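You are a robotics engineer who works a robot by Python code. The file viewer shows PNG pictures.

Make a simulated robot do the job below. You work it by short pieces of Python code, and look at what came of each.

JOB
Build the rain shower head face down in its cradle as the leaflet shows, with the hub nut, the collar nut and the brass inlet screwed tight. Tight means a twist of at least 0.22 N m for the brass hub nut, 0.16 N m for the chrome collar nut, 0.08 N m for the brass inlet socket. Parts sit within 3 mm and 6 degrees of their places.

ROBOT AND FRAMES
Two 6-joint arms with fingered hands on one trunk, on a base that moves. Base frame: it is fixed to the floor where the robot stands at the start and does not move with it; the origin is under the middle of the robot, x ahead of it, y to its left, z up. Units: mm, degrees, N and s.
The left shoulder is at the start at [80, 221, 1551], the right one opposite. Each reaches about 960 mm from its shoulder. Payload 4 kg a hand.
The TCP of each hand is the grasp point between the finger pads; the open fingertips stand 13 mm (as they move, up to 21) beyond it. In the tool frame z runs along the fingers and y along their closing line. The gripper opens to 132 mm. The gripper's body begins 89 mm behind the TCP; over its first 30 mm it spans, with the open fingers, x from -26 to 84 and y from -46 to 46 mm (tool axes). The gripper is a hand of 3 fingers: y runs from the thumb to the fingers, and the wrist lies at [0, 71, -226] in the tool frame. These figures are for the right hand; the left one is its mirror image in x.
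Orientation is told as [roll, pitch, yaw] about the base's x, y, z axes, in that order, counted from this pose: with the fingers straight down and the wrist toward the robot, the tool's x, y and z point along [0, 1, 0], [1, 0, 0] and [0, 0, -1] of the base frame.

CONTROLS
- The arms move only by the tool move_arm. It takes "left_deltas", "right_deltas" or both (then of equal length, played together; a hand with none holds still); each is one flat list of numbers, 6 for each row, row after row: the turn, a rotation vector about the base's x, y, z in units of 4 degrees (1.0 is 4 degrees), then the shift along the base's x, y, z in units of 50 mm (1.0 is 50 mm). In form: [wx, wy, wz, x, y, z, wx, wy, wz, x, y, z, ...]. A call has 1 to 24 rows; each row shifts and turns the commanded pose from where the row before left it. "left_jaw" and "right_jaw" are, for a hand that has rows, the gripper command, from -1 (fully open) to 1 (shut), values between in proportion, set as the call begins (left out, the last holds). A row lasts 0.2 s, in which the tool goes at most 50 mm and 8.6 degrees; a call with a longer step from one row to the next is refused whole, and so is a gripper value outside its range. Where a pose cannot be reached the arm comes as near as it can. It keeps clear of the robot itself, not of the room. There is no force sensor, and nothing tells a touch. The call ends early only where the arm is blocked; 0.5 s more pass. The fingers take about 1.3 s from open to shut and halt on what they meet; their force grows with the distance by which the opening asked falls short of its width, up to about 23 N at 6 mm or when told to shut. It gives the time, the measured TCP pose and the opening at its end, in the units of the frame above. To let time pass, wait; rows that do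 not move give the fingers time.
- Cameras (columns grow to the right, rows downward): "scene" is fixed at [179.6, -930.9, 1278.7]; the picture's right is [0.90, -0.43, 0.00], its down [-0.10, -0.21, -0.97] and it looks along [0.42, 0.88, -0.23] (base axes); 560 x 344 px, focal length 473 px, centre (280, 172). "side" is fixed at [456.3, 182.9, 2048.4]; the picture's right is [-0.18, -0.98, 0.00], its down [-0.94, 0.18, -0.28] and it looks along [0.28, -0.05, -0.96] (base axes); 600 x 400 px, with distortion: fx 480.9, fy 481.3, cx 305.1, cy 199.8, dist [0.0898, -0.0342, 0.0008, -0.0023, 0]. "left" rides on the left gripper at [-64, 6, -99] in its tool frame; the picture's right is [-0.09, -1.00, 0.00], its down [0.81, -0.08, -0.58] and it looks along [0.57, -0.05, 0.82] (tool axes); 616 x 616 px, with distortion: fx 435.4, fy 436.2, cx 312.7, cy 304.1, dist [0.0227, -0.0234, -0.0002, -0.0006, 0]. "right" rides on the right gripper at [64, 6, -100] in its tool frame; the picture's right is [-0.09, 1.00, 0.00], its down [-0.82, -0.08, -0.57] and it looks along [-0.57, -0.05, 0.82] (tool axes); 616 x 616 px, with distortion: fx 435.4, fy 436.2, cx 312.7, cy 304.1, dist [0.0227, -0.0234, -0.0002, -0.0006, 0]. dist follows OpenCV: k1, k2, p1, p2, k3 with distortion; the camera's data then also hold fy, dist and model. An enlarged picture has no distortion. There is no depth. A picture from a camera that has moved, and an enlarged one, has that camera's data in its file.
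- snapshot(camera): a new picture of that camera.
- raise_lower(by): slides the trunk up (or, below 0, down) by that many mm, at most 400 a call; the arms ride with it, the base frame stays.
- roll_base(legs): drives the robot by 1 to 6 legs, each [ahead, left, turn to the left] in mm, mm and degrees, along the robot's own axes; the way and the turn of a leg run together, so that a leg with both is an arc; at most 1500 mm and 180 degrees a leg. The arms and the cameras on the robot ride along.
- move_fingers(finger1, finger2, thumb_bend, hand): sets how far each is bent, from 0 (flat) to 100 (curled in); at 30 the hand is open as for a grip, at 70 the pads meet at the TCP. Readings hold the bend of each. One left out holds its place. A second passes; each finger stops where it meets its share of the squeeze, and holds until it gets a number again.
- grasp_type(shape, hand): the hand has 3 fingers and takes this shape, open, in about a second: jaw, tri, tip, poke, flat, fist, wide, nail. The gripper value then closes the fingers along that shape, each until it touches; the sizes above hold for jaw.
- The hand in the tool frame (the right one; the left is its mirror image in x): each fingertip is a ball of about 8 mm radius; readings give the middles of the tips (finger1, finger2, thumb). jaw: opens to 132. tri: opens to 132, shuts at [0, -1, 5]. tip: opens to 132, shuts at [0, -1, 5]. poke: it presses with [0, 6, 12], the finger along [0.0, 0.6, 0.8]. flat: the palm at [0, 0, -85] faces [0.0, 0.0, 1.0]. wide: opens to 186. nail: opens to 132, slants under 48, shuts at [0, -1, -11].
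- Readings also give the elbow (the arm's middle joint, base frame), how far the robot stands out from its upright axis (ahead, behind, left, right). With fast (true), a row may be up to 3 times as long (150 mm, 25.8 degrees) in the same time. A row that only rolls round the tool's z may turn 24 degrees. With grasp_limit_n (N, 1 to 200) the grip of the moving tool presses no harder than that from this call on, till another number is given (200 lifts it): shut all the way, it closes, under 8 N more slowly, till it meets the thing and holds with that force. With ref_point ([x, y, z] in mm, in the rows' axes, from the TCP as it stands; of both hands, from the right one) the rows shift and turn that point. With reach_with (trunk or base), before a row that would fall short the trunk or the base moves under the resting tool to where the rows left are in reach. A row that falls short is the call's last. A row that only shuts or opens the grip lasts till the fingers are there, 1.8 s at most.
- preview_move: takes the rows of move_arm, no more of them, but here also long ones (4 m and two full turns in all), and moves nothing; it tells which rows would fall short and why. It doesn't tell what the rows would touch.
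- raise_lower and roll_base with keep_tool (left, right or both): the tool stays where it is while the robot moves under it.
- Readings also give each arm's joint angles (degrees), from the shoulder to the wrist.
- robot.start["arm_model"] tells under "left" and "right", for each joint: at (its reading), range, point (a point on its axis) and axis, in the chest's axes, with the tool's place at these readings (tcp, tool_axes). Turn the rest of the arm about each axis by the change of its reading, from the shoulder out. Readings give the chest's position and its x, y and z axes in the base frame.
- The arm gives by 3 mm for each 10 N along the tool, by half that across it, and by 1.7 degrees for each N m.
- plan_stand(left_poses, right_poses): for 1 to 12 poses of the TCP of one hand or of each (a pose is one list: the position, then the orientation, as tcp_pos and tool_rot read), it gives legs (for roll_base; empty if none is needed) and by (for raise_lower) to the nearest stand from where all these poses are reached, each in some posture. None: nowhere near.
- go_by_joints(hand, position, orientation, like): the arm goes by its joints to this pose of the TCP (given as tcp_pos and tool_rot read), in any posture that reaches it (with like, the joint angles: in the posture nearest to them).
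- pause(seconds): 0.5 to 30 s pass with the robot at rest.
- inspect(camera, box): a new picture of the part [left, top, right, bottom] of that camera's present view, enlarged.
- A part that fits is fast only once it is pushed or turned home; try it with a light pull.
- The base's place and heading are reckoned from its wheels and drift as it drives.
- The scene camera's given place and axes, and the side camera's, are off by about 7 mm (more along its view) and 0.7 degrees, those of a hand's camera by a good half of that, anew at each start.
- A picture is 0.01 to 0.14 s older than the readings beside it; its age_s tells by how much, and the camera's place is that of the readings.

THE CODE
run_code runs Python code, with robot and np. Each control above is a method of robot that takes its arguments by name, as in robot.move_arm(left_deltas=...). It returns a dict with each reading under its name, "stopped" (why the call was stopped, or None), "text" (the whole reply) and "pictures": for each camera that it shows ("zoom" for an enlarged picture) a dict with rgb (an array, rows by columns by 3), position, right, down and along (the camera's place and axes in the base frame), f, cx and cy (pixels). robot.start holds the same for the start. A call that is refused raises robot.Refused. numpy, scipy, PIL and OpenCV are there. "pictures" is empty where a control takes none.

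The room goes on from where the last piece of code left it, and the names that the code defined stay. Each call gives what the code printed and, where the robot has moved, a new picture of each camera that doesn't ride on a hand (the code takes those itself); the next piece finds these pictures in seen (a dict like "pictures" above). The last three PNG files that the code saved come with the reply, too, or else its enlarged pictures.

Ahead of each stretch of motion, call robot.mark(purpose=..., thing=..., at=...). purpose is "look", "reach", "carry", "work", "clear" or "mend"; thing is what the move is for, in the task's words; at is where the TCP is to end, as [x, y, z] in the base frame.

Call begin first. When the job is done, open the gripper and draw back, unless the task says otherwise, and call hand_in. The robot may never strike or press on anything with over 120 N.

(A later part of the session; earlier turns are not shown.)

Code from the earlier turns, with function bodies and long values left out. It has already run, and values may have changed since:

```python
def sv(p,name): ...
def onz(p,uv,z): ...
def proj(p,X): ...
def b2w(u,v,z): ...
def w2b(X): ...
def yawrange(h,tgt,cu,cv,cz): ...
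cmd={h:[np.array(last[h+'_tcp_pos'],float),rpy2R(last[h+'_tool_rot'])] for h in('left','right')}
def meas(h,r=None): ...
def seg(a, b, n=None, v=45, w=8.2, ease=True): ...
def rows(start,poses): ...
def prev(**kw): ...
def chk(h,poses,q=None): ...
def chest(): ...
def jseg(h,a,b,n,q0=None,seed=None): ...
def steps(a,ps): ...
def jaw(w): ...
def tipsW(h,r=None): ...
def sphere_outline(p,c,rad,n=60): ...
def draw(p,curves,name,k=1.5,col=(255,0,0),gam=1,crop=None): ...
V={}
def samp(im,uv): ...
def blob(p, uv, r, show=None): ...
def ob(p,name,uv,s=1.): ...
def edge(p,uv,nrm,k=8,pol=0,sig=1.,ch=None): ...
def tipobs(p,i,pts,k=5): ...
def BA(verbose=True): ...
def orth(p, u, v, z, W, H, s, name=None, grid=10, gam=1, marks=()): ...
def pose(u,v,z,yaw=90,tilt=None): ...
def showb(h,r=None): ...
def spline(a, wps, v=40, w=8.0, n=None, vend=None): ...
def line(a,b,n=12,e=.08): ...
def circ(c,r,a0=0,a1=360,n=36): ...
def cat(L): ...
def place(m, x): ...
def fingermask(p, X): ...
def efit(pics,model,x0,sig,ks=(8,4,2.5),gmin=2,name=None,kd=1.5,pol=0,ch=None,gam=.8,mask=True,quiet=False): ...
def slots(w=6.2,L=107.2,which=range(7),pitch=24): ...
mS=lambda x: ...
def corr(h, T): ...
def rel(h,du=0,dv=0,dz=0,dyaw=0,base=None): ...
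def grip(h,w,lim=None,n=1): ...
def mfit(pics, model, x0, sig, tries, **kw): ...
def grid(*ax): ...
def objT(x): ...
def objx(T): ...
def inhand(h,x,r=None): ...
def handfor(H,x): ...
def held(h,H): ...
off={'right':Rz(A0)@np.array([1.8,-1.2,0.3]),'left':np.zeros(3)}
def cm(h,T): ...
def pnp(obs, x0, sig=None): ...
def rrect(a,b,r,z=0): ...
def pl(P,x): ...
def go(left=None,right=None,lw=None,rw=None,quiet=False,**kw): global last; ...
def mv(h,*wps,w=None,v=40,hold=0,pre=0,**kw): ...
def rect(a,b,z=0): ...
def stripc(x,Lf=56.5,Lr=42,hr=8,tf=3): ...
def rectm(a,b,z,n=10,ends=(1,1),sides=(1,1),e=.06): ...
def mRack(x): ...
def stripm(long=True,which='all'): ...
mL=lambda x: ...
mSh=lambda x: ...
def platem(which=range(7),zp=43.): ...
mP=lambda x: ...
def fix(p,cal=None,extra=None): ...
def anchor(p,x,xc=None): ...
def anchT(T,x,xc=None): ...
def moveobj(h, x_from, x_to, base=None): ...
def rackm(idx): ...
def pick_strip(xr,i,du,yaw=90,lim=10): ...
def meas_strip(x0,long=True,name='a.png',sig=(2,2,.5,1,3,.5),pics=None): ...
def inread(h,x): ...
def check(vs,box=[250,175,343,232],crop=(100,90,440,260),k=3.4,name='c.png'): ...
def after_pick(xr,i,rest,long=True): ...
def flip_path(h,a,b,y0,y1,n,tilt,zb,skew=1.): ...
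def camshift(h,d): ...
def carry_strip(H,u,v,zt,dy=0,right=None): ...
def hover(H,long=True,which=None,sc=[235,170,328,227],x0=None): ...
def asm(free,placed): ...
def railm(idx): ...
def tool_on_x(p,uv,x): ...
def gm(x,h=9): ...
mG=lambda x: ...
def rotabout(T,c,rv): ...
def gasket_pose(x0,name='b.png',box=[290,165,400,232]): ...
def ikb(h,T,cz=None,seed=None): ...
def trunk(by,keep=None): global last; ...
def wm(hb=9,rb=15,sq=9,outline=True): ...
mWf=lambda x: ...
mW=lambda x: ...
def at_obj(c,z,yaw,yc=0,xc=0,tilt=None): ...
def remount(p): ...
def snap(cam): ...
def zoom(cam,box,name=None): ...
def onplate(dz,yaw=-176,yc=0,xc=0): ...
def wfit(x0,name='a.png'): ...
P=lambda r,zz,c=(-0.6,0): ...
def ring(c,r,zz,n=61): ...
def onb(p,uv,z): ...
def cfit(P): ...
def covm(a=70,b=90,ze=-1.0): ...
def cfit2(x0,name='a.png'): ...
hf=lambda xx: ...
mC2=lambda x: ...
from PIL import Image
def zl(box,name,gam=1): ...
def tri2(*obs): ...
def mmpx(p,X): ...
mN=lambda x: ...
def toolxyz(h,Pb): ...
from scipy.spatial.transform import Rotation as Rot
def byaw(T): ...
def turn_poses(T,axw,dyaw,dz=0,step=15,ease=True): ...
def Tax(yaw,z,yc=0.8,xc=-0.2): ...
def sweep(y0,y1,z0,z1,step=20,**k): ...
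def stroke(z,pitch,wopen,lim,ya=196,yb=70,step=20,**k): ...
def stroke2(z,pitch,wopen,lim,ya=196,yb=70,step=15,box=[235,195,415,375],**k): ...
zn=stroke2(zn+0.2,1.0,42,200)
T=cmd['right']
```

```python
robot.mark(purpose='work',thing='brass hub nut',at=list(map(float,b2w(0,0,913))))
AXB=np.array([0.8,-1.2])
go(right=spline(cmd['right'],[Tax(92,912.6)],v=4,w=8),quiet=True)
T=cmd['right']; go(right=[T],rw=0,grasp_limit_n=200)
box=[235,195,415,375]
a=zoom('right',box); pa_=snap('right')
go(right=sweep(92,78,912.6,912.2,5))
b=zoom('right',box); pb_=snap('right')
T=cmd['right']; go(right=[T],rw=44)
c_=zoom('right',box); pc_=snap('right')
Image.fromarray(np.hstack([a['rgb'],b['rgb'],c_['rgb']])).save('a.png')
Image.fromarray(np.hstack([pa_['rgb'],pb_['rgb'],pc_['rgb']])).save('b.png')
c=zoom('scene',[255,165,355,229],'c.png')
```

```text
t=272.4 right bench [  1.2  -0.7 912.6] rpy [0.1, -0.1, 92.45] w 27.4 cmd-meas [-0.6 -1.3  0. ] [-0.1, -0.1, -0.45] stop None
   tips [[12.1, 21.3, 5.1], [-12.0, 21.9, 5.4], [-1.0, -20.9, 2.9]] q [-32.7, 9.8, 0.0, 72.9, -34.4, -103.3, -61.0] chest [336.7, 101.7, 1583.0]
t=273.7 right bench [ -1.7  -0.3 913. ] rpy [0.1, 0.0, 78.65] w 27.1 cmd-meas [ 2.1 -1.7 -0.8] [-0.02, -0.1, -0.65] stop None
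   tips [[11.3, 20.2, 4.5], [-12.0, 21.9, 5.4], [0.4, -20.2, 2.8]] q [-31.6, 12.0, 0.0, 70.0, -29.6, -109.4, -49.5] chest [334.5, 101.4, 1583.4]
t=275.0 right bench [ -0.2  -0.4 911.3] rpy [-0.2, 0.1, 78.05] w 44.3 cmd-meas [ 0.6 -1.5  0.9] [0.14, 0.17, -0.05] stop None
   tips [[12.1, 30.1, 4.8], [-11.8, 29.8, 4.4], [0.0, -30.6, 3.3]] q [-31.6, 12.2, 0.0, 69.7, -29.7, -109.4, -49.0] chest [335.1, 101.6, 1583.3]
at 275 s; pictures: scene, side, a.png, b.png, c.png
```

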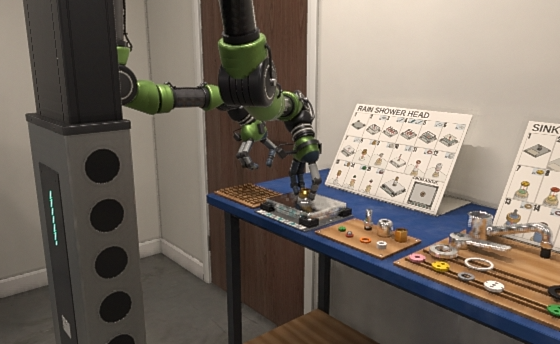

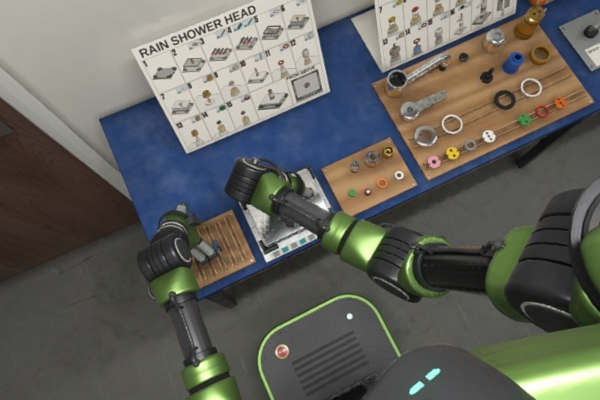

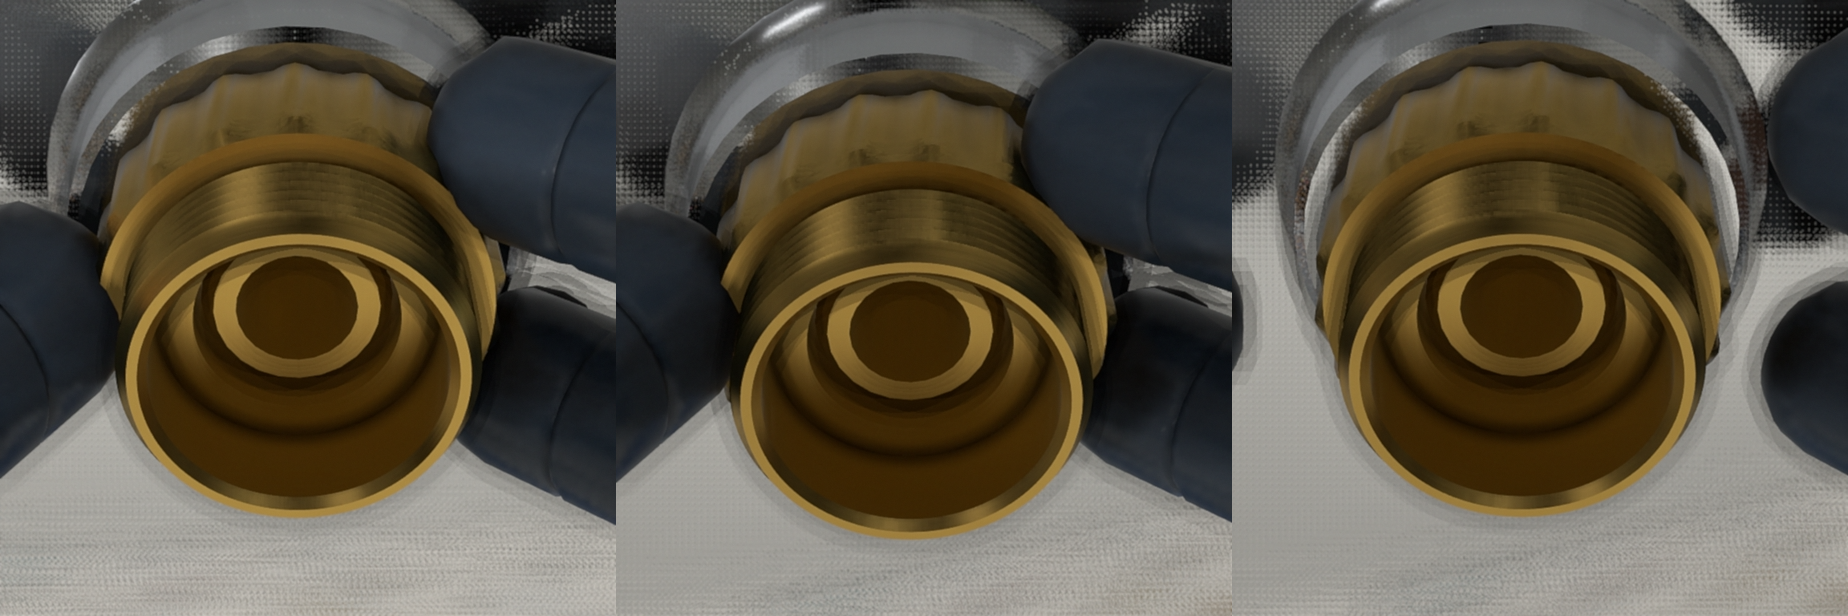

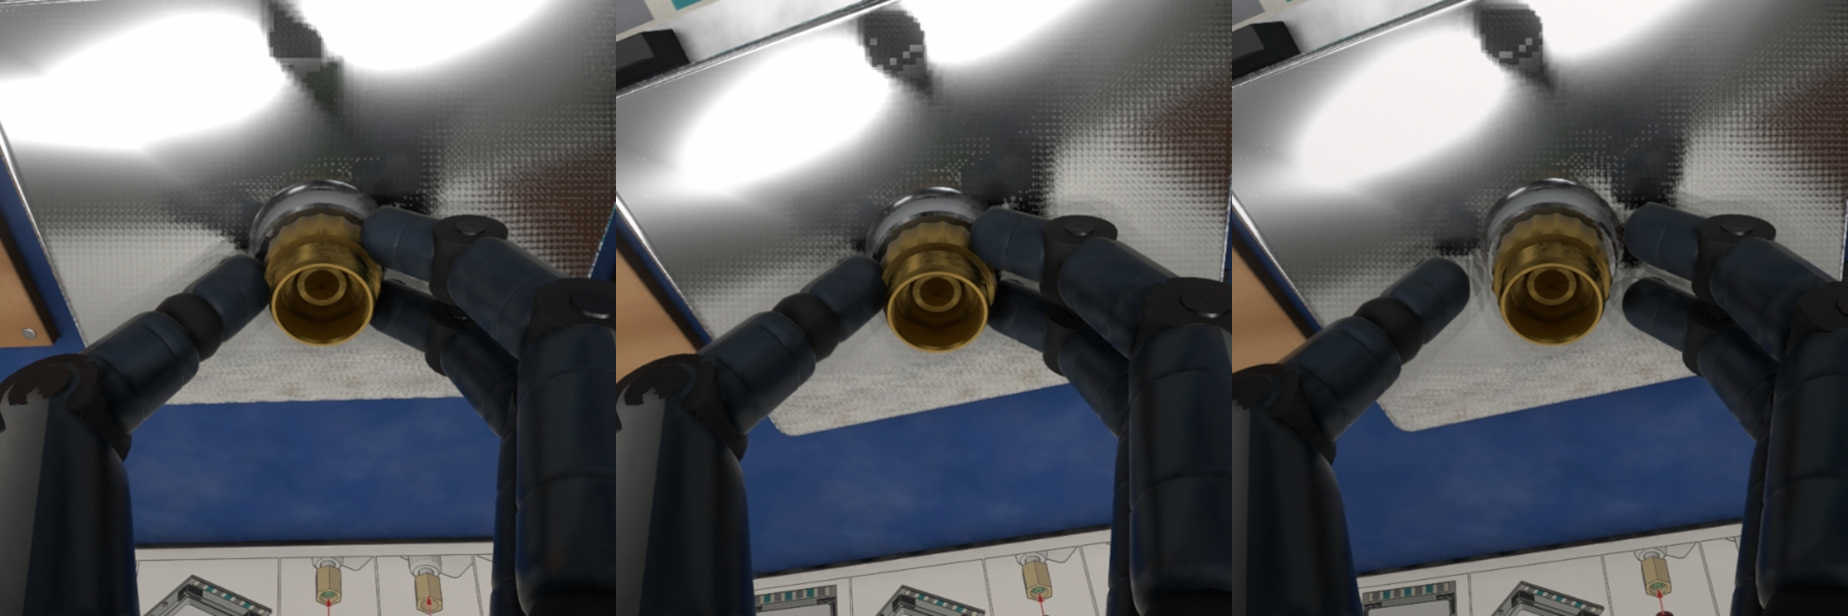

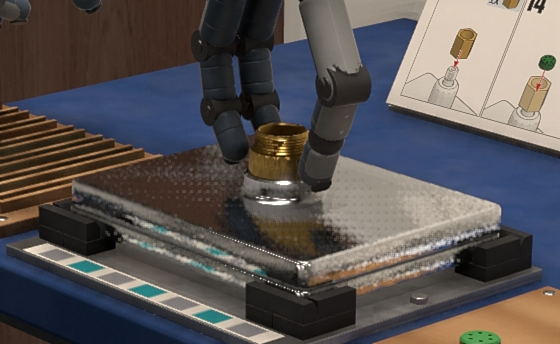

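```python
import cv2
from scipy.optimize import least_squares
def spring(pb,pc,regs):
    # regs: (x,y,half,z) patches of fixed things in pc
    g=lambda p: cv2.cvtColor(p['rgb'],cv2.COLOR_RGB2GRAY).astype(np.float32)
    B,C=g(pb),g(pc); obs=[]
    for x_,y_,h_,z_ in regs:
        t=C[y_-h_:y_+h_+1,x_-h_:x_+h_+1]; m=14
        x0=max(0,x_-h_-m);y0=max(0,y_-h_-m); S=B[y0:y_+h_+m+1,x0:x_+h_+m+1]
        k=4; r=cv2.matchTemplate(cv2.resize(S,None,fx=k,fy=k,interpolation=cv2.INTER_CUBIC),cv2.resize(t,None,fx=k,fy=k,interpolation=cv2.INTER_CUBIC),cv2.TM_CCOEFF_NORMED)
        _,mx,_,lc=cv2.minMaxLoc(r); q=(x0+lc[0]/k+h_,y0+lc[1]/k+h_)
        obs.append((onz(fix(pc),(x_,y_),z_),q,mx)); print((x_,y_),np.round(np.array(q)-(x_,y_),2),round(mx,2))
    c0=np.array(b2w(0,0,910))
    def res(v):
        R=Rot.from_rotvec(np.radians(v[3:])).as_matrix()
        return np.r_[np.concatenate([proj(fix(pc),[c0+R.T@(np.array(X)-c0-v[:3])])-np.array(q) for X,q,_ in obs]),v[:3]/3,v[3:5]/0.5]
    s=least_squares(res,np.zeros(6)); print(np.round(s.x,2),np.round(s.fun,1)); return s.x
spring(pb_,pc_,[(425,572,22,880),(190,596,14,880),(300,590,18,880),(45,30,16,876),(320,305,45,921),(172,425,12,890)])
```

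```text
(425, 572) [-3.   4.2] 0.99
(190, 596) [-3.2  4. ] 0.99
(300, 590) [-3.  4.] 1.0
(45, 30) [5. 8.] 1.0
(320, 305) [1.5 7.8] 0.98
(172, 425) [-0.2  4.5] 0.99
[-2.3 -0.4 -0.3  0.1  0.3  0.5] [ 0.1  0.   0.1 -0.2  0.1  0.   0.  -0.   0.1  0.1 -0.3 -0.1 -0.8 -0.1 -0.1  0.2  0.5]
at 275 s; pictures: none, as the robot has not moved
```

```python
print(ikb('right',pose(-44,-298,872,145),1583))
robot.mark(purpose='reach',thing='white seat ring',at=list(map(float,b2w(-44.1,-298.1,872))))
off['right']=np.array(off['right'])*0+0 if False else off['right']; print(off)
```

```text
(array([  18.4,  -12.4,    0. ,   89.8,  -17.3,  -40.1, -153.3]), np.float64(0.00019324089962162317))
{'right': array([ 1.5, -0.8, -0.4]), 'left': array([ 0.6, -0.9, -1.5])}
at 275 s; pictures: none, as the robot has not moved
```

```python
off['right']=np.array([0.4,-1.35,-0.2])
mv('right',cm('right',pose(0,0,938,80)),cm('right',pose(-15,-70,950,100)),cm('right',pose(-42,-240,935,135)),cm('right',pose(-44.1,-298.1,893,145)),w=36,v=42)
p=snap('right'); V['r14']=p; sv(p,'a.png')
z=zoom('right',[255,165,375,285],'b.png'); V['r14z']=z
z2=zl([200,375,303,478],'c.png'); V['l35z']=z2
```

```text
t=277.8 right bench [ -44.5 -297.8  893.7] rpy [0.0, 0.0, 145.05] w 35.1 cmd-meas [ 0.5 -1.7 -0.9] [0.0, 0.0, -0.05] stop None
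   tips [[11.5, 26.3, 4.8], [-12.7, 26.1, 4.4], [0.1, -26.7, 3.9]] q [18.9, -13.8, 0.0, 95.1, -15.5, -43.5, -155.8] chest [335.1, 99.9, 1583.2]
at 278 s; pictures: scene, side, a.png, b.png, c.png
```

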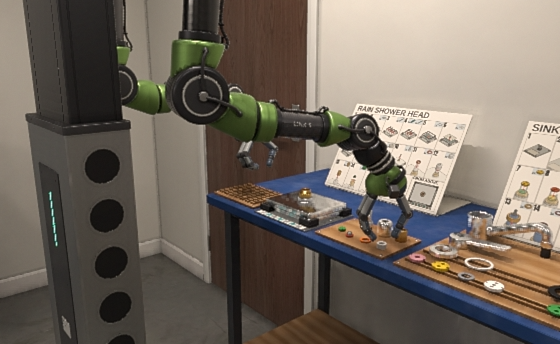

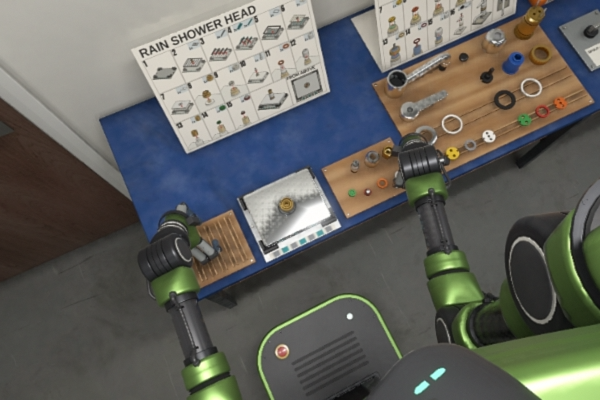

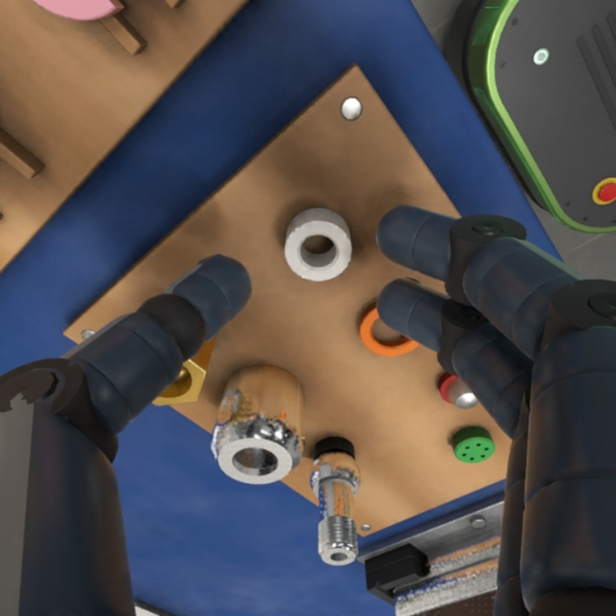

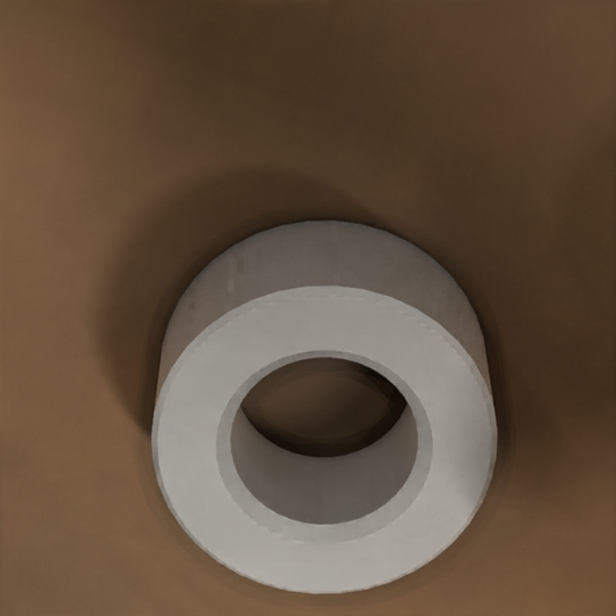

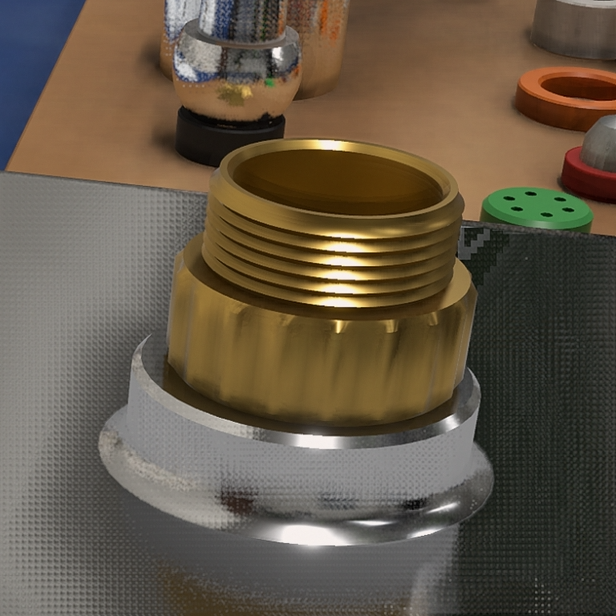

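```python
z=V['r14z']
for zz in (867.5,868.5,869.5):
    print(zz,cfit([onb(z,q,zz) for q in [(152,440),(497,440),(325,286),(324,593)]]),cfit([onb(z,q,zz) for q in [(217,446),(432,446),(325,351),(324,541)]]))
for zz in (858,859,860): print(zz,cfit([onb(z,q,zz) for q in [(178,305),(474,305),(326,220)]]))
# nut pocket from the picture with open fingers
for zz in (921,922,923):
    print('nut',zz,cfit([onb(c_,q,zz) for q in [(117,382),(463,382),(290,234),(290,517)]]),cfit([onb(c_,q,zz) for q in [(130,382),(451,382),(290,245),(290,508)]]),cfit([onb(c_,q,zz-1) for q in [(143,372),(438,372),(290,496)]]))
p=V['r14']
print('collar',onb(p,(255,460),893.8),'ball',onb(p,(338,555),910),'green',onb(p,(474,447),866))
s=zoom('side',[270,190,306,214],'a.png'); V['sd10']=s; c=zoom('scene',[290,180,322,200],'c.png'); V['sc13']=c
```

```text
867.5 [ -42.8 -295.4   11.2    0. ] [ -42.7 -295.3    7.     0. ]
868.5 [ -43.1 -295.8   11.1    0. ] [ -43.  -295.7    6.9    0. ]
869.5 [ -43.5 -296.3   11.     0. ] [ -43.4 -296.1    6.8    0. ]
858 [ -43.1 -295.7   11.2    0. ]
859 [ -43.5 -296.1   11.1    0. ]
860 [ -43.8 -296.4   11.     0. ]
nut 921 [-0.1  0.1 13.2  0. ] [-0.1  0.2 12.3  0.1] [ 0.4  0.  11.3  0. ]
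nut 922 [-0.8  0.3 13.1  0. ] [-0.8  0.3 12.1  0.1] [-0.3  0.2 11.2  0. ]
nut 923 [-1.5  0.5 12.9  0. ] [-1.5  0.6 12.   0.1] [-1.   0.4 11.1  0. ]
collar [  23.9 -252.8  893.8] ball [  24.  -202.2  910. ] green [ -32.9 -168.3  866. ]
at 278 s; pictures: a.png, c.png
```

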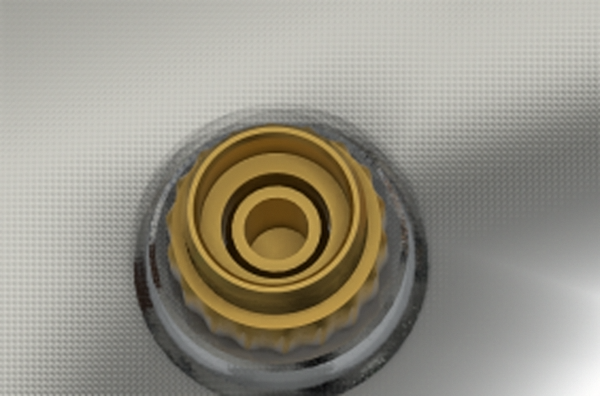

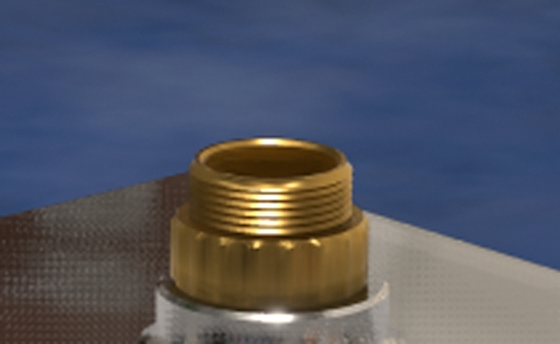

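```python
mv('right',corr('right',at_obj((-43.5,-296.4),882,145,yc=1.2)),corr('right',at_obj((-43.5,-296.4),872.4,145,yc=1.2)),v=12)
grip('right',0,8)
p=snap('right'); sv(p,'a.png'); z=zoom('right',[255,215,385,345],'b.png'); V['r15z']=z
```

```text
t=278.9 right bench [ -42.  -297.6  873.2] rpy [0.0, 0.0, 145.05] w 35.1 cmd-meas [-0.1 -1.1 -1.7] [0.0, 0.0, -0.1] stop None
   tips [[11.5, 26.3, 4.8], [-12.7, 26.1, 4.4], [0.1, -26.7, 3.9]] q [18.6, -12.6, 0.0, 90.3, -17.0, -40.2, -153.7] chest [335.0, 99.9, 1583.3]
t=279.8 right bench [ -41.6 -298.1  873.3] rpy [0.2, 0.0, 145.05] w 17.4 cmd-meas [-0.5 -0.7 -1.8] [0.16, -0.11, -0.1] stop None
   tips [[11.9, 16.5, 4.9], [-11.7, 16.8, 5.6], [-0.6, -17.3, 3.8]] q [18.6, -12.6, 0.0, 90.3, -17.1, -40.1, -153.7] chest [334.9, 100.0, 1583.2]
at 280 s; pictures: scene, side, a.png, b.png
```

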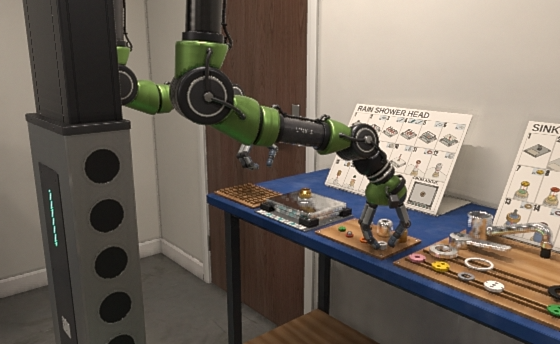

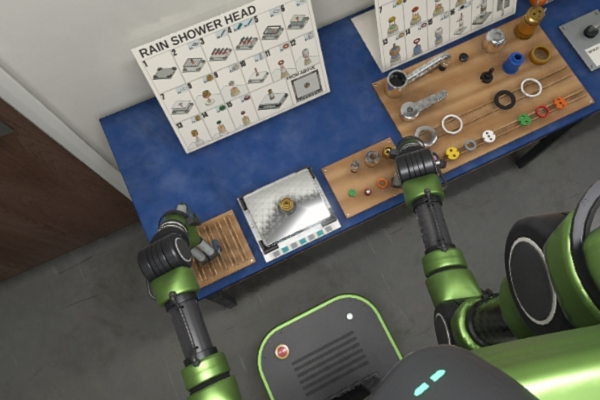

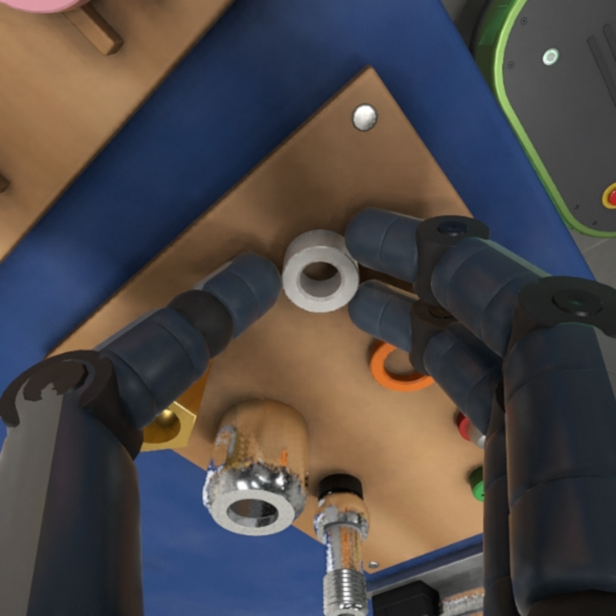

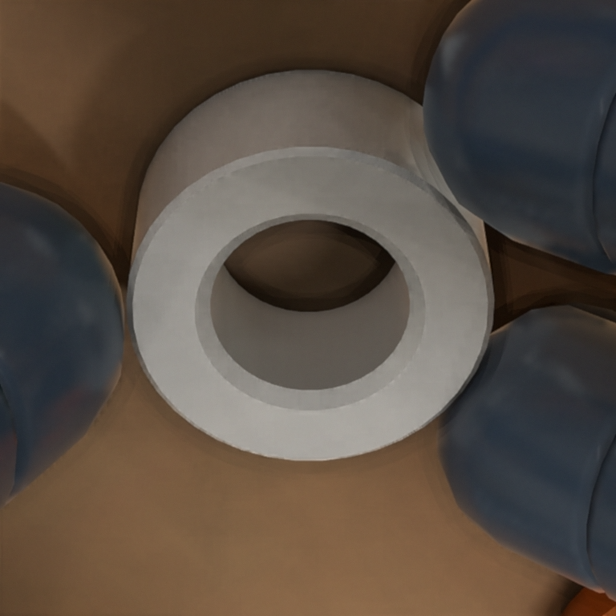

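```python
r=robot.snapshot(camera='right'); print({k:v for k,v in r.items() if k not in('pictures','text')})
z=zoom('right',[255,215,385,345],'b.png')
```

```text
{'stopped': None, 'taken': ''}
at 280 s; pictures: b.png
```

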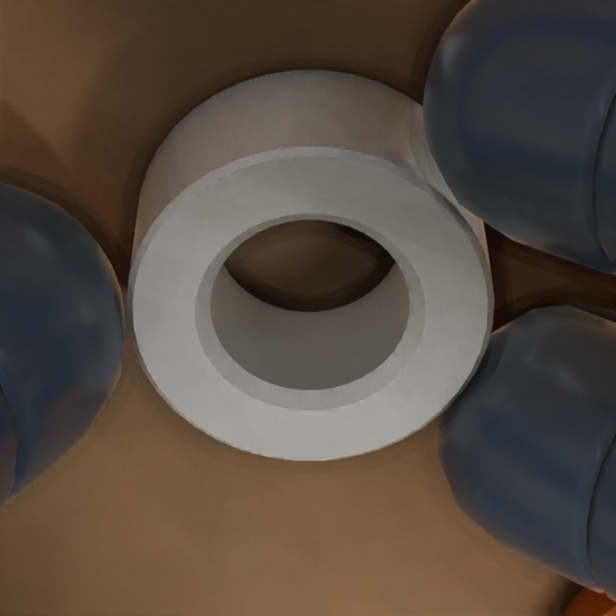

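```python
robot.mark(purpose='carry',thing='white seat ring',at=list(map(float,b2w(0,0,933))))
mv('right',rel('right',0,0,12),v=8)
z=zoom('right',[255,215,385,345],'b.png'); V['r16z']=z
```

```text
t=281.5 right bench [ -42.  -296.8  883.8] rpy [0.2, -0.1, 145.05] w 13.9 cmd-meas [-0.1 -1.9 -0.3] [0.11, -0.2, -0.1] stop None
   tips [[11.1, 14.2, 5.5], [-12.2, 14.7, 5.0], [-0.1, -15.0, 3.8]] q [18.4, -13.1, 0.0, 92.6, -16.5, -42.0, -154.3] chest [334.9, 99.9, 1583.2]
at 282 s; pictures: scene, side, b.png
```

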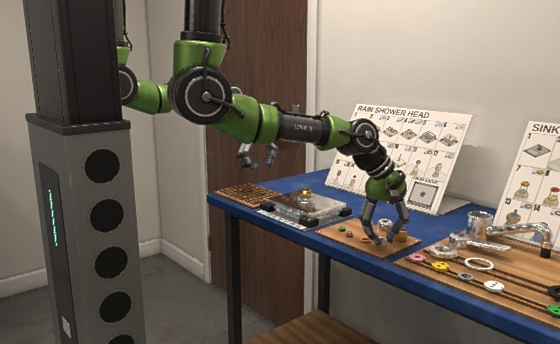

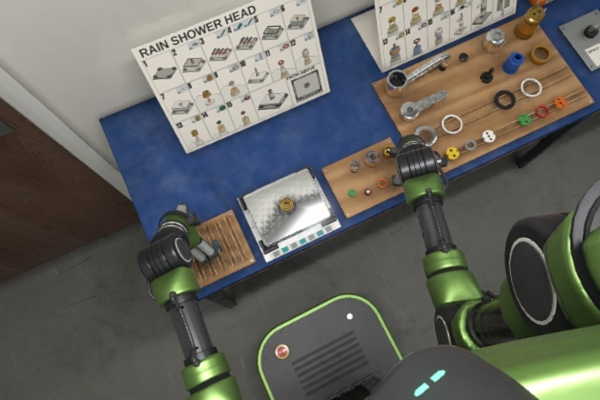

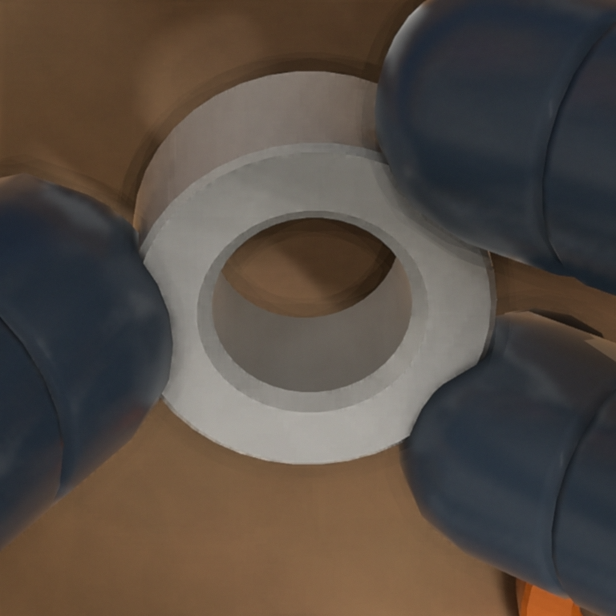

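```python
mv('right',cm('right',pose(-42,-285,912,148)),cm('right',pose(-28,-150,946,165)),cm('right',pose(-3,-25,948,178)),cm('right',at_obj((0.3,0),940.5,180,yc=1.2)),v=40)
z=zoom('right',[255,215,385,345],'a.png'); V['r17z']=z
z2=zl([200,385,303,488],'b.png'); V['l36z']=z2
c=zoom('scene',[290,175,322,195],'c.png'); V['sc14']=c
```

```text
t=284.3 right bench [  1.3   1.2 940.5] rpy [0.1, 0.1, 179.95] w 14.0 cmd-meas [ 0.2 -2.6 -0.2] [0.1, 0.1, 0.05] stop None
   tips [[11.7, 13.5, 5.0], [-12.2, 14.7, 5.0], [-0.1, -15.0, 3.8]] q [-29.2, -5.6, 0.0, 95.4, -22.9, -55.8, -142.8] chest [335.1, 100.4, 1583.2]
at 284 s; pictures: scene, side, a.png, b.png, c.png
```

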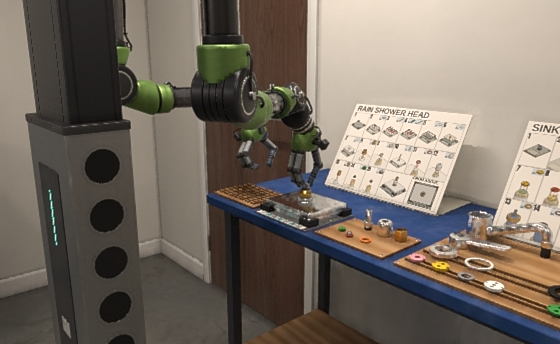

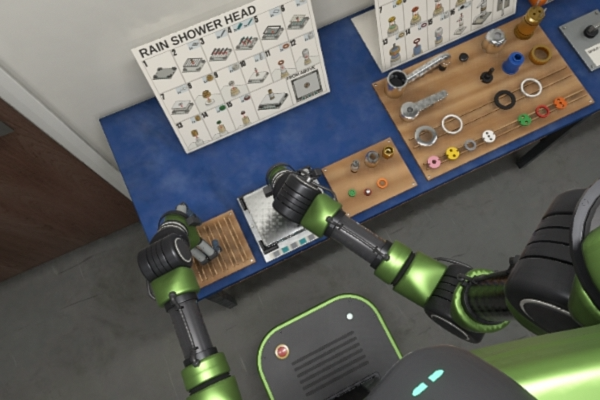

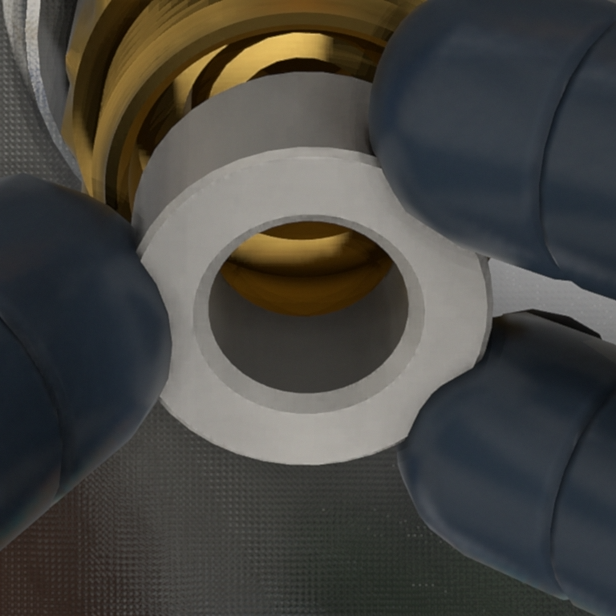

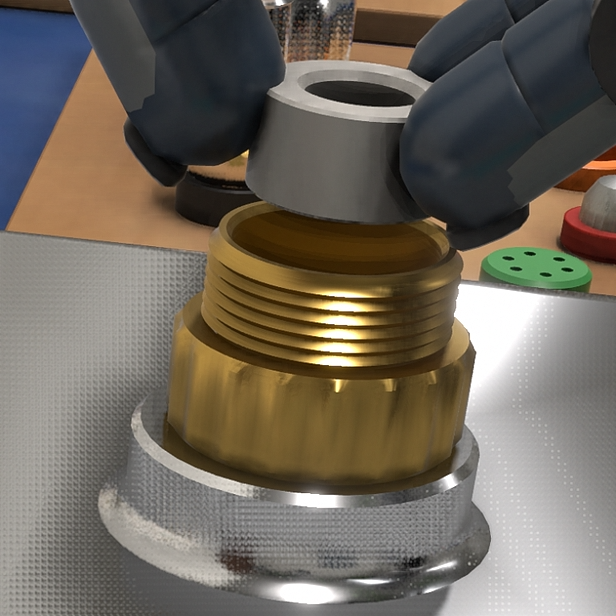

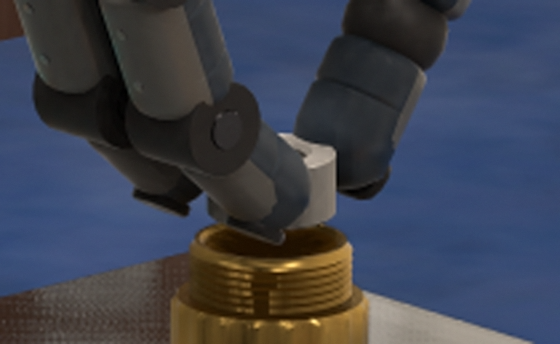

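```python
mv('right',rel('right',0,0,-6.3),v=3)
z2=zl([200,385,303,488],'b.png')
c=zoom('scene',[290,175,322,195],'c.png')
```

```text
t=285.4 right bench [  2.    0.8 935.8] rpy [-0.1, 0.1, -179.55] w 14.3 cmd-meas [-0.5 -2.2 -1.8] [-0.1, 0.1, -0.45] stop None
   tips [[11.7, 13.5, 5.0], [-11.9, 14.0, 4.5], [-0.1, -15.0, 3.8]] q [-29.1, -5.5, 0.0, 94.3, -22.7, -54.8, -143.1] chest [335.0, 101.5, 1582.7]
at 285 s; pictures: scene, side, b.png, c.png
```

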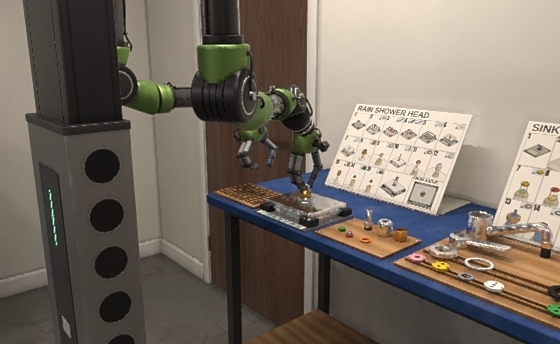

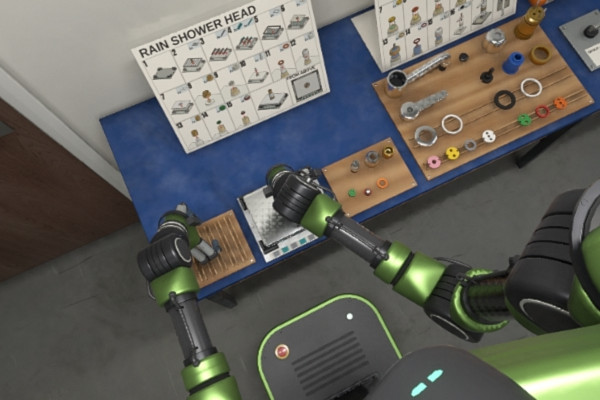

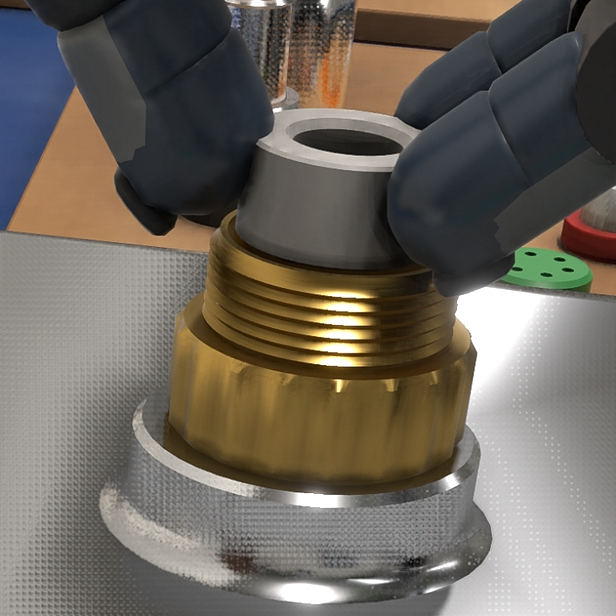

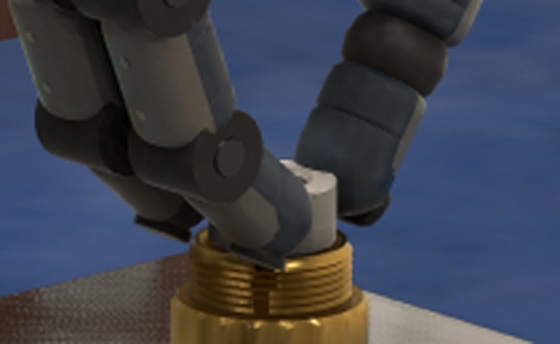

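```python
robot.mark(purpose='clear',thing='white seat ring',at=list(map(float,b2w(0,0,950))))
T=rel('right',0,0,0.6); go(right=[T,T],rw=30)
z2=zl([200,385,303,488],'b.png')
c=zoom('scene',[290,175,322,195],'c.png'); z=zoom('right',[255,195,385,325],'a.png')
```

```text
t=286.7 right bench [  0.1   0.8 934.3] rpy [0.0, 0.1, -179.55] w 29.2 cmd-meas [ 1.4 -2.2  0.3] [-0.0, 0.1, -0.45] stop None
   tips [[11.2, 22.5, 4.3], [-12.1, 22.6, 5.6], [-0.8, -23.8, 3.9]] q [-29.2, -5.5, 0.0, 94.3, -22.8, -54.8, -143.0] chest [335.2, 101.6, 1582.6]
at 287 s; pictures: scene, side, b.png, c.png, a.png
```

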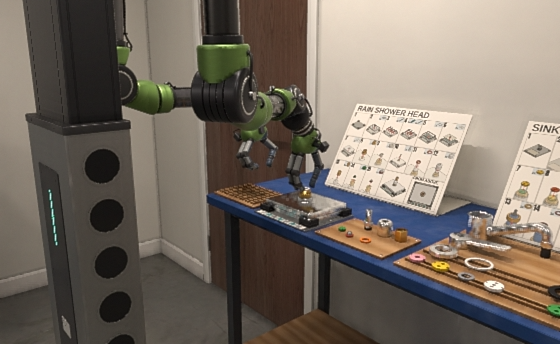

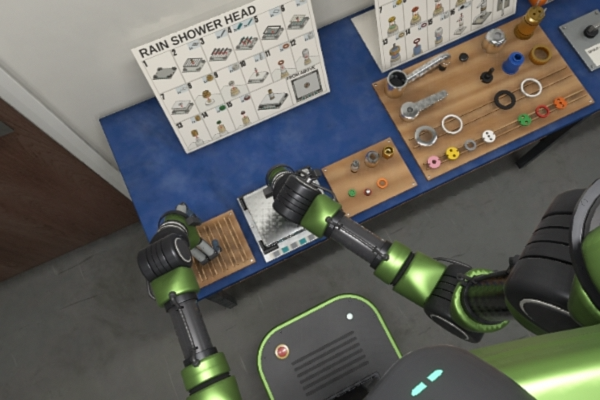

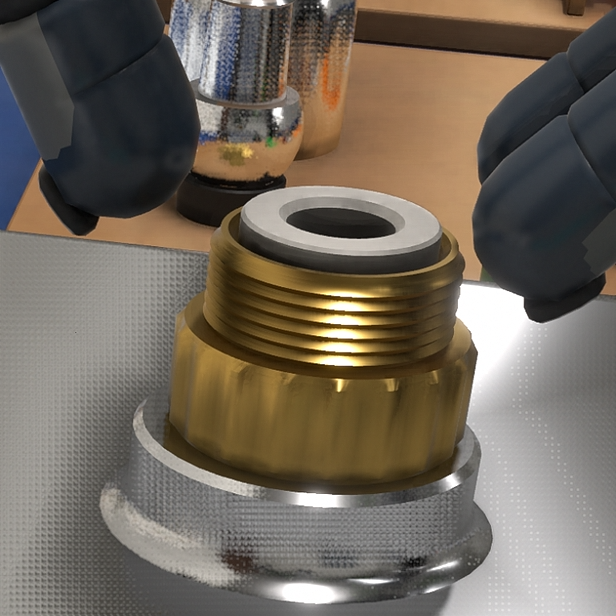

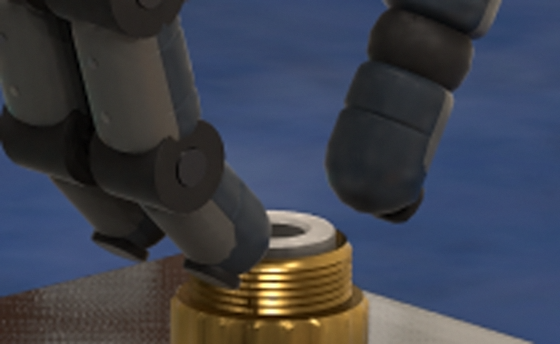

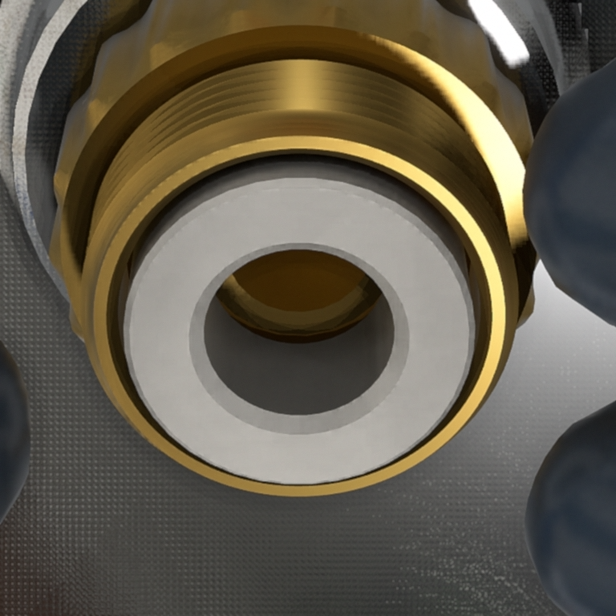

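```python
def axfit(p,circs,x0):
    # circs: list of (pixels, r0, z0, free) ; common axis; first circle's r fixed
    pf=fix(p); o=np.array(w2b(pf['position']))
    rays=[[np.array(w2b(onz(pf,q,800)))-o for q in c[0]] for c in circs]
    def res(v):
        out=[]
        for i,rs in enumerate(rays):
            r,zz=v[2+2*i],v[3+2*i]
            for d in rs:
                P=o+d*(zz-o[2])/d[2]; out.append(np.hypot(P[0]-v[0],P[1]-v[1])-r)
        out.append((v[2]-circs[0][1])*10)
        return out
    s=least_squares(res,np.r_[x0,np.concatenate([[c[1],c[2]] for c in circs])]); 
    print('axis',np.round(s.x[:2],2),'(r,z)',np.round(s.x[2:].reshape(-1,2),2).tolist(),'maxres',np.round(np.abs(s.fun).max(),2)); return s.x
axfit(z,[([(93,315),(506,315),(300,136),(300,496)],13.1,921.5),([(124,333),(476,333),(300,177),(300,486)],11,923.5)],[0,0])
axfit(c_,[([(117,382),(463,382),(290,234),(290,517)],13.1,921.5),([(186,312),(394,312),(290,408)],8.45,912.5),([(208,312),(374,312),(290,376)],7,912)],[0,0])
axfit(V['r11z'],[([(188,326),(468,326),(330,202),(328,454)],13.1,880.5),([(240,290),(411,290),(326,367)],8.45,871.5),([(247,255),(401,255),(324,311)],8.4,859)],[19,-145])
axfit(V['r15z'],[([(128,305),(494,305),(310,147),(310,460)],11,869),([(226,270),(394,262),(310,311)],6,859),([(150,168),(310,70),(420,102)],11,859)],[-43,-296])
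```

```text
axis [-0.1  0.1] (r,z) [[13.1, 922.35], [11.12, 923.96]] maxres 0.08
axis [-0.7  0.3] (r,z) [[13.1, 921.82], [8.37, 913.5], [6.78, 911.13]] maxres 0.1
axis [  19.7 -145.3] (r,z) [[13.1, 880.35], [8.4, 871.37], [8.33, 859.08]] maxres 0.18
axis [ -42.5 -297.9] (r,z) [[11.0, 870.39], [6.01, 860.69], [10.92, 859.9]] maxres 0.11
at 287 s; pictures: none, as the robot has not moved
```

```python
robot.mark(purpose='reach',thing='chrome ball joint',at=list(map(float,b2w(24,-203.5,908))))
mv('right',rel('right',0,0,10),cm('right',pose(6,-50,952,176)),cm('right',pose(22,-180,945,162)),cm('right',pose(24,-203.5,932,160)),w=32,v=40)
p=snap('right'); V['r18']=p
z=zoom('right',[240,150,400,310],'a.png'); V['r18z']=z
c=zoom('scene',[350,200,388,236],'c.png'); V['sc15']=c
z2=zl([215,410,318,513],'b.png'); V['l37z']=z2
```

```text
t=288.7 right bench [  25.2 -201.8  932.9] rpy [-0.2, 0.0, 159.95] w 30.8 cmd-meas [-1.1 -3.1 -1.1] [-0.19, 0.07, 0.05] stop None
   tips [[11.9, 23.4, 4.4], [-11.5, 24.6, 6.2], [0.0, -25.1, 4.1]] q [2.2, -8.2, 0.0, 96.6, -14.9, -50.7, -156.0] chest [335.4, 101.0, 1582.6]
at 289 s; pictures: scene, side, a.png, c.png, b.png
```

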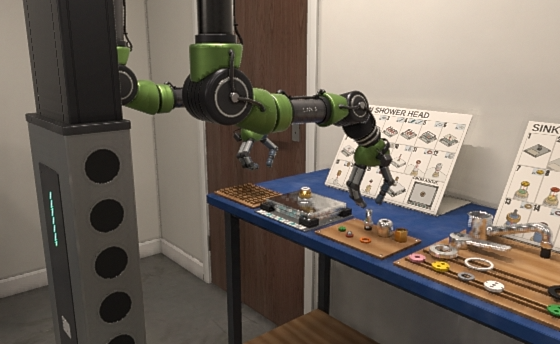

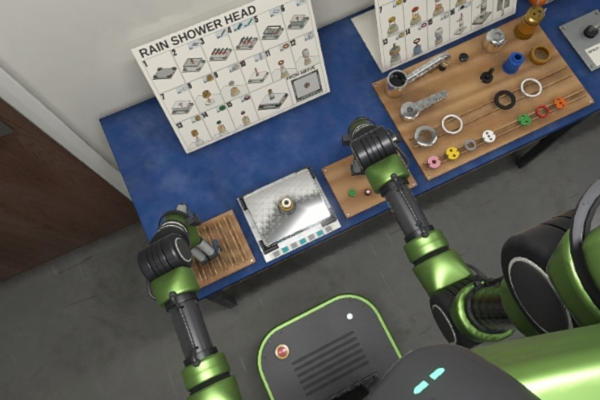

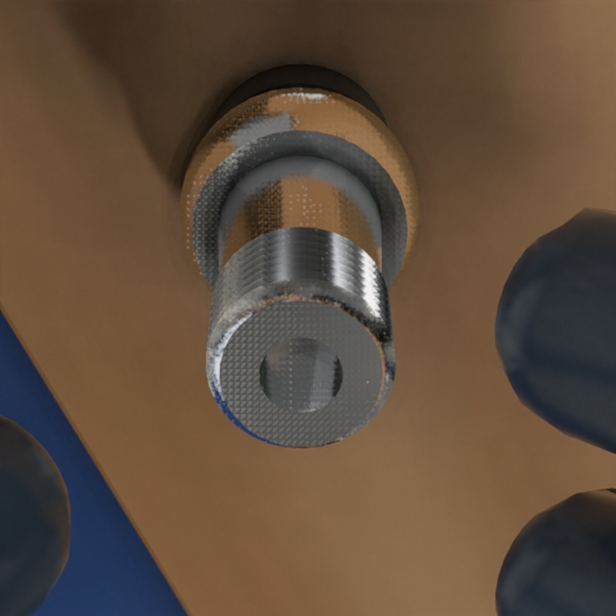

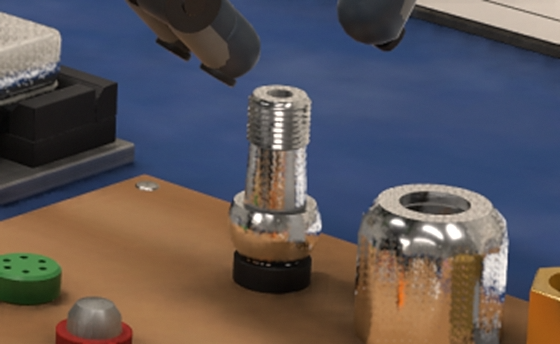

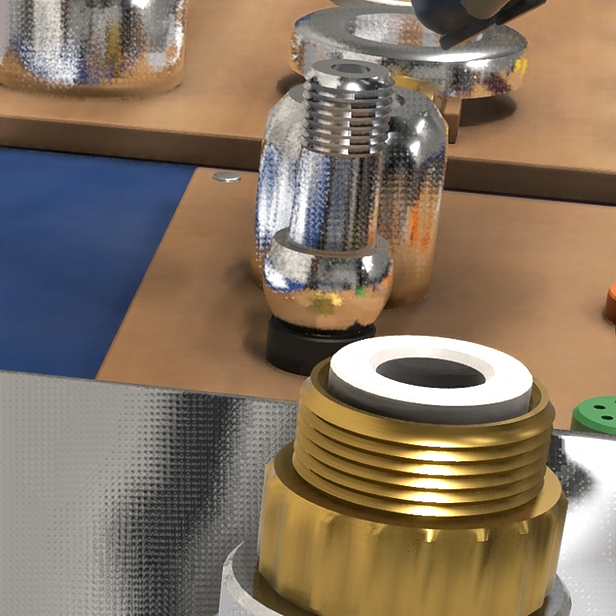

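```python
z=V['r18z']
for zz in (909,910,911): print(zz,cfit([onb(z,q,zz) for q in [(220,372),(384,372),(301,301),(301,446)]]))
for zz in (878,880,882): print(zz,cfit([onb(z,q,zz) for q in [(193,215),(407,215),(300,131)]]))
c=V['sc15']; print(tri2((c,(280,93)),(V['sd9'],(218,131))), [round(float(mmpx(c,(24,-204,890))*k),1) for k in (322-229,311-247,307-247,312-233)])
for nm,q in (('shoulder',(276,204)),('holder top',(272,256)),('holder bot',(272,278)),('thread bot',(279,143))):
    pf=fix(c); o=np.array(w2b(pf['position'])); d=np.array(w2b(onz(pf,q,800)))-o; t=((np.array([23.6,-203.9])-o[:2])@d[:2])/(d[:2]@d[:2]); print(nm,np.round(o+t*d,1))
```

```text
909 [  25.  -201.5    6.9    0. ]
910 [  24.8 -202.     6.8    0. ]
911 [  24.6 -202.5    6.8    0. ]
878 [  25.5 -200.7   10.8    0. ]
880 [  25.1 -201.4   10.7    0. ]
882 [  24.8 -202.2   10.6    0. ]
(array([  23.7, -204. ,  909.9]), [0.1, 0.1]) [24.1, 16.6, 15.6, 20.5]
shoulder [  23.8 -204.2  879.6]
holder top [  23.6 -203.9  865.3]
holder bot [  23.7 -204.1  859.2]
thread bot [  23.9 -204.2  896.3]
at 289 s; pictures: none, as the robot has not moved
```

```python
mv('right',corr('right',at_obj((24.9,-202.0),918,160,yc=2.2)),corr('right',at_obj((24.9,-202.0),908.0,160,yc=2.2)),v=12)
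grip('right',0,10,n=3)
z=zoom('right',[240,170,400,330],'a.png'); V['r19z']=z
c=zoom('scene',[350,200,388,236],'c.png')
z2=zl([215,410,318,513],'b.png')
```

```text
t=289.8 right bench [  26.6 -205.   906.7] rpy [-0.1, 0.1, 159.95] w 30.8 cmd-meas [-0.8 -0.9  0.2] [-0.25, 0.2, 0.1] stop None
   tips [[11.9, 23.4, 4.4], [-11.5, 24.6, 6.2], [0.0, -25.1, 4.1]] q [2.3, -7.3, 0.0, 91.4, -16.0, -46.4, -154.6] chest [335.4, 101.1, 1582.6]
t=291.5 right bench [  25.4 -203.2  907.5] rpy [-0.1, 0.1, 159.95] w 5.8 cmd-meas [ 0.4 -2.7 -0.6] [-0.25, 0.2, 0.1] stop None
   tips [[12.4, 10.5, 5.3], [-11.3, 8.5, 4.8], [-0.2, -11.6, 3.1]] q [2.3, -7.4, 0.0, 91.4, -16.1, -46.4, -154.5] chest [336.0, 101.8, 1582.9]
at 292 s; pictures: scene, side, a.png, c.png, b.png
```

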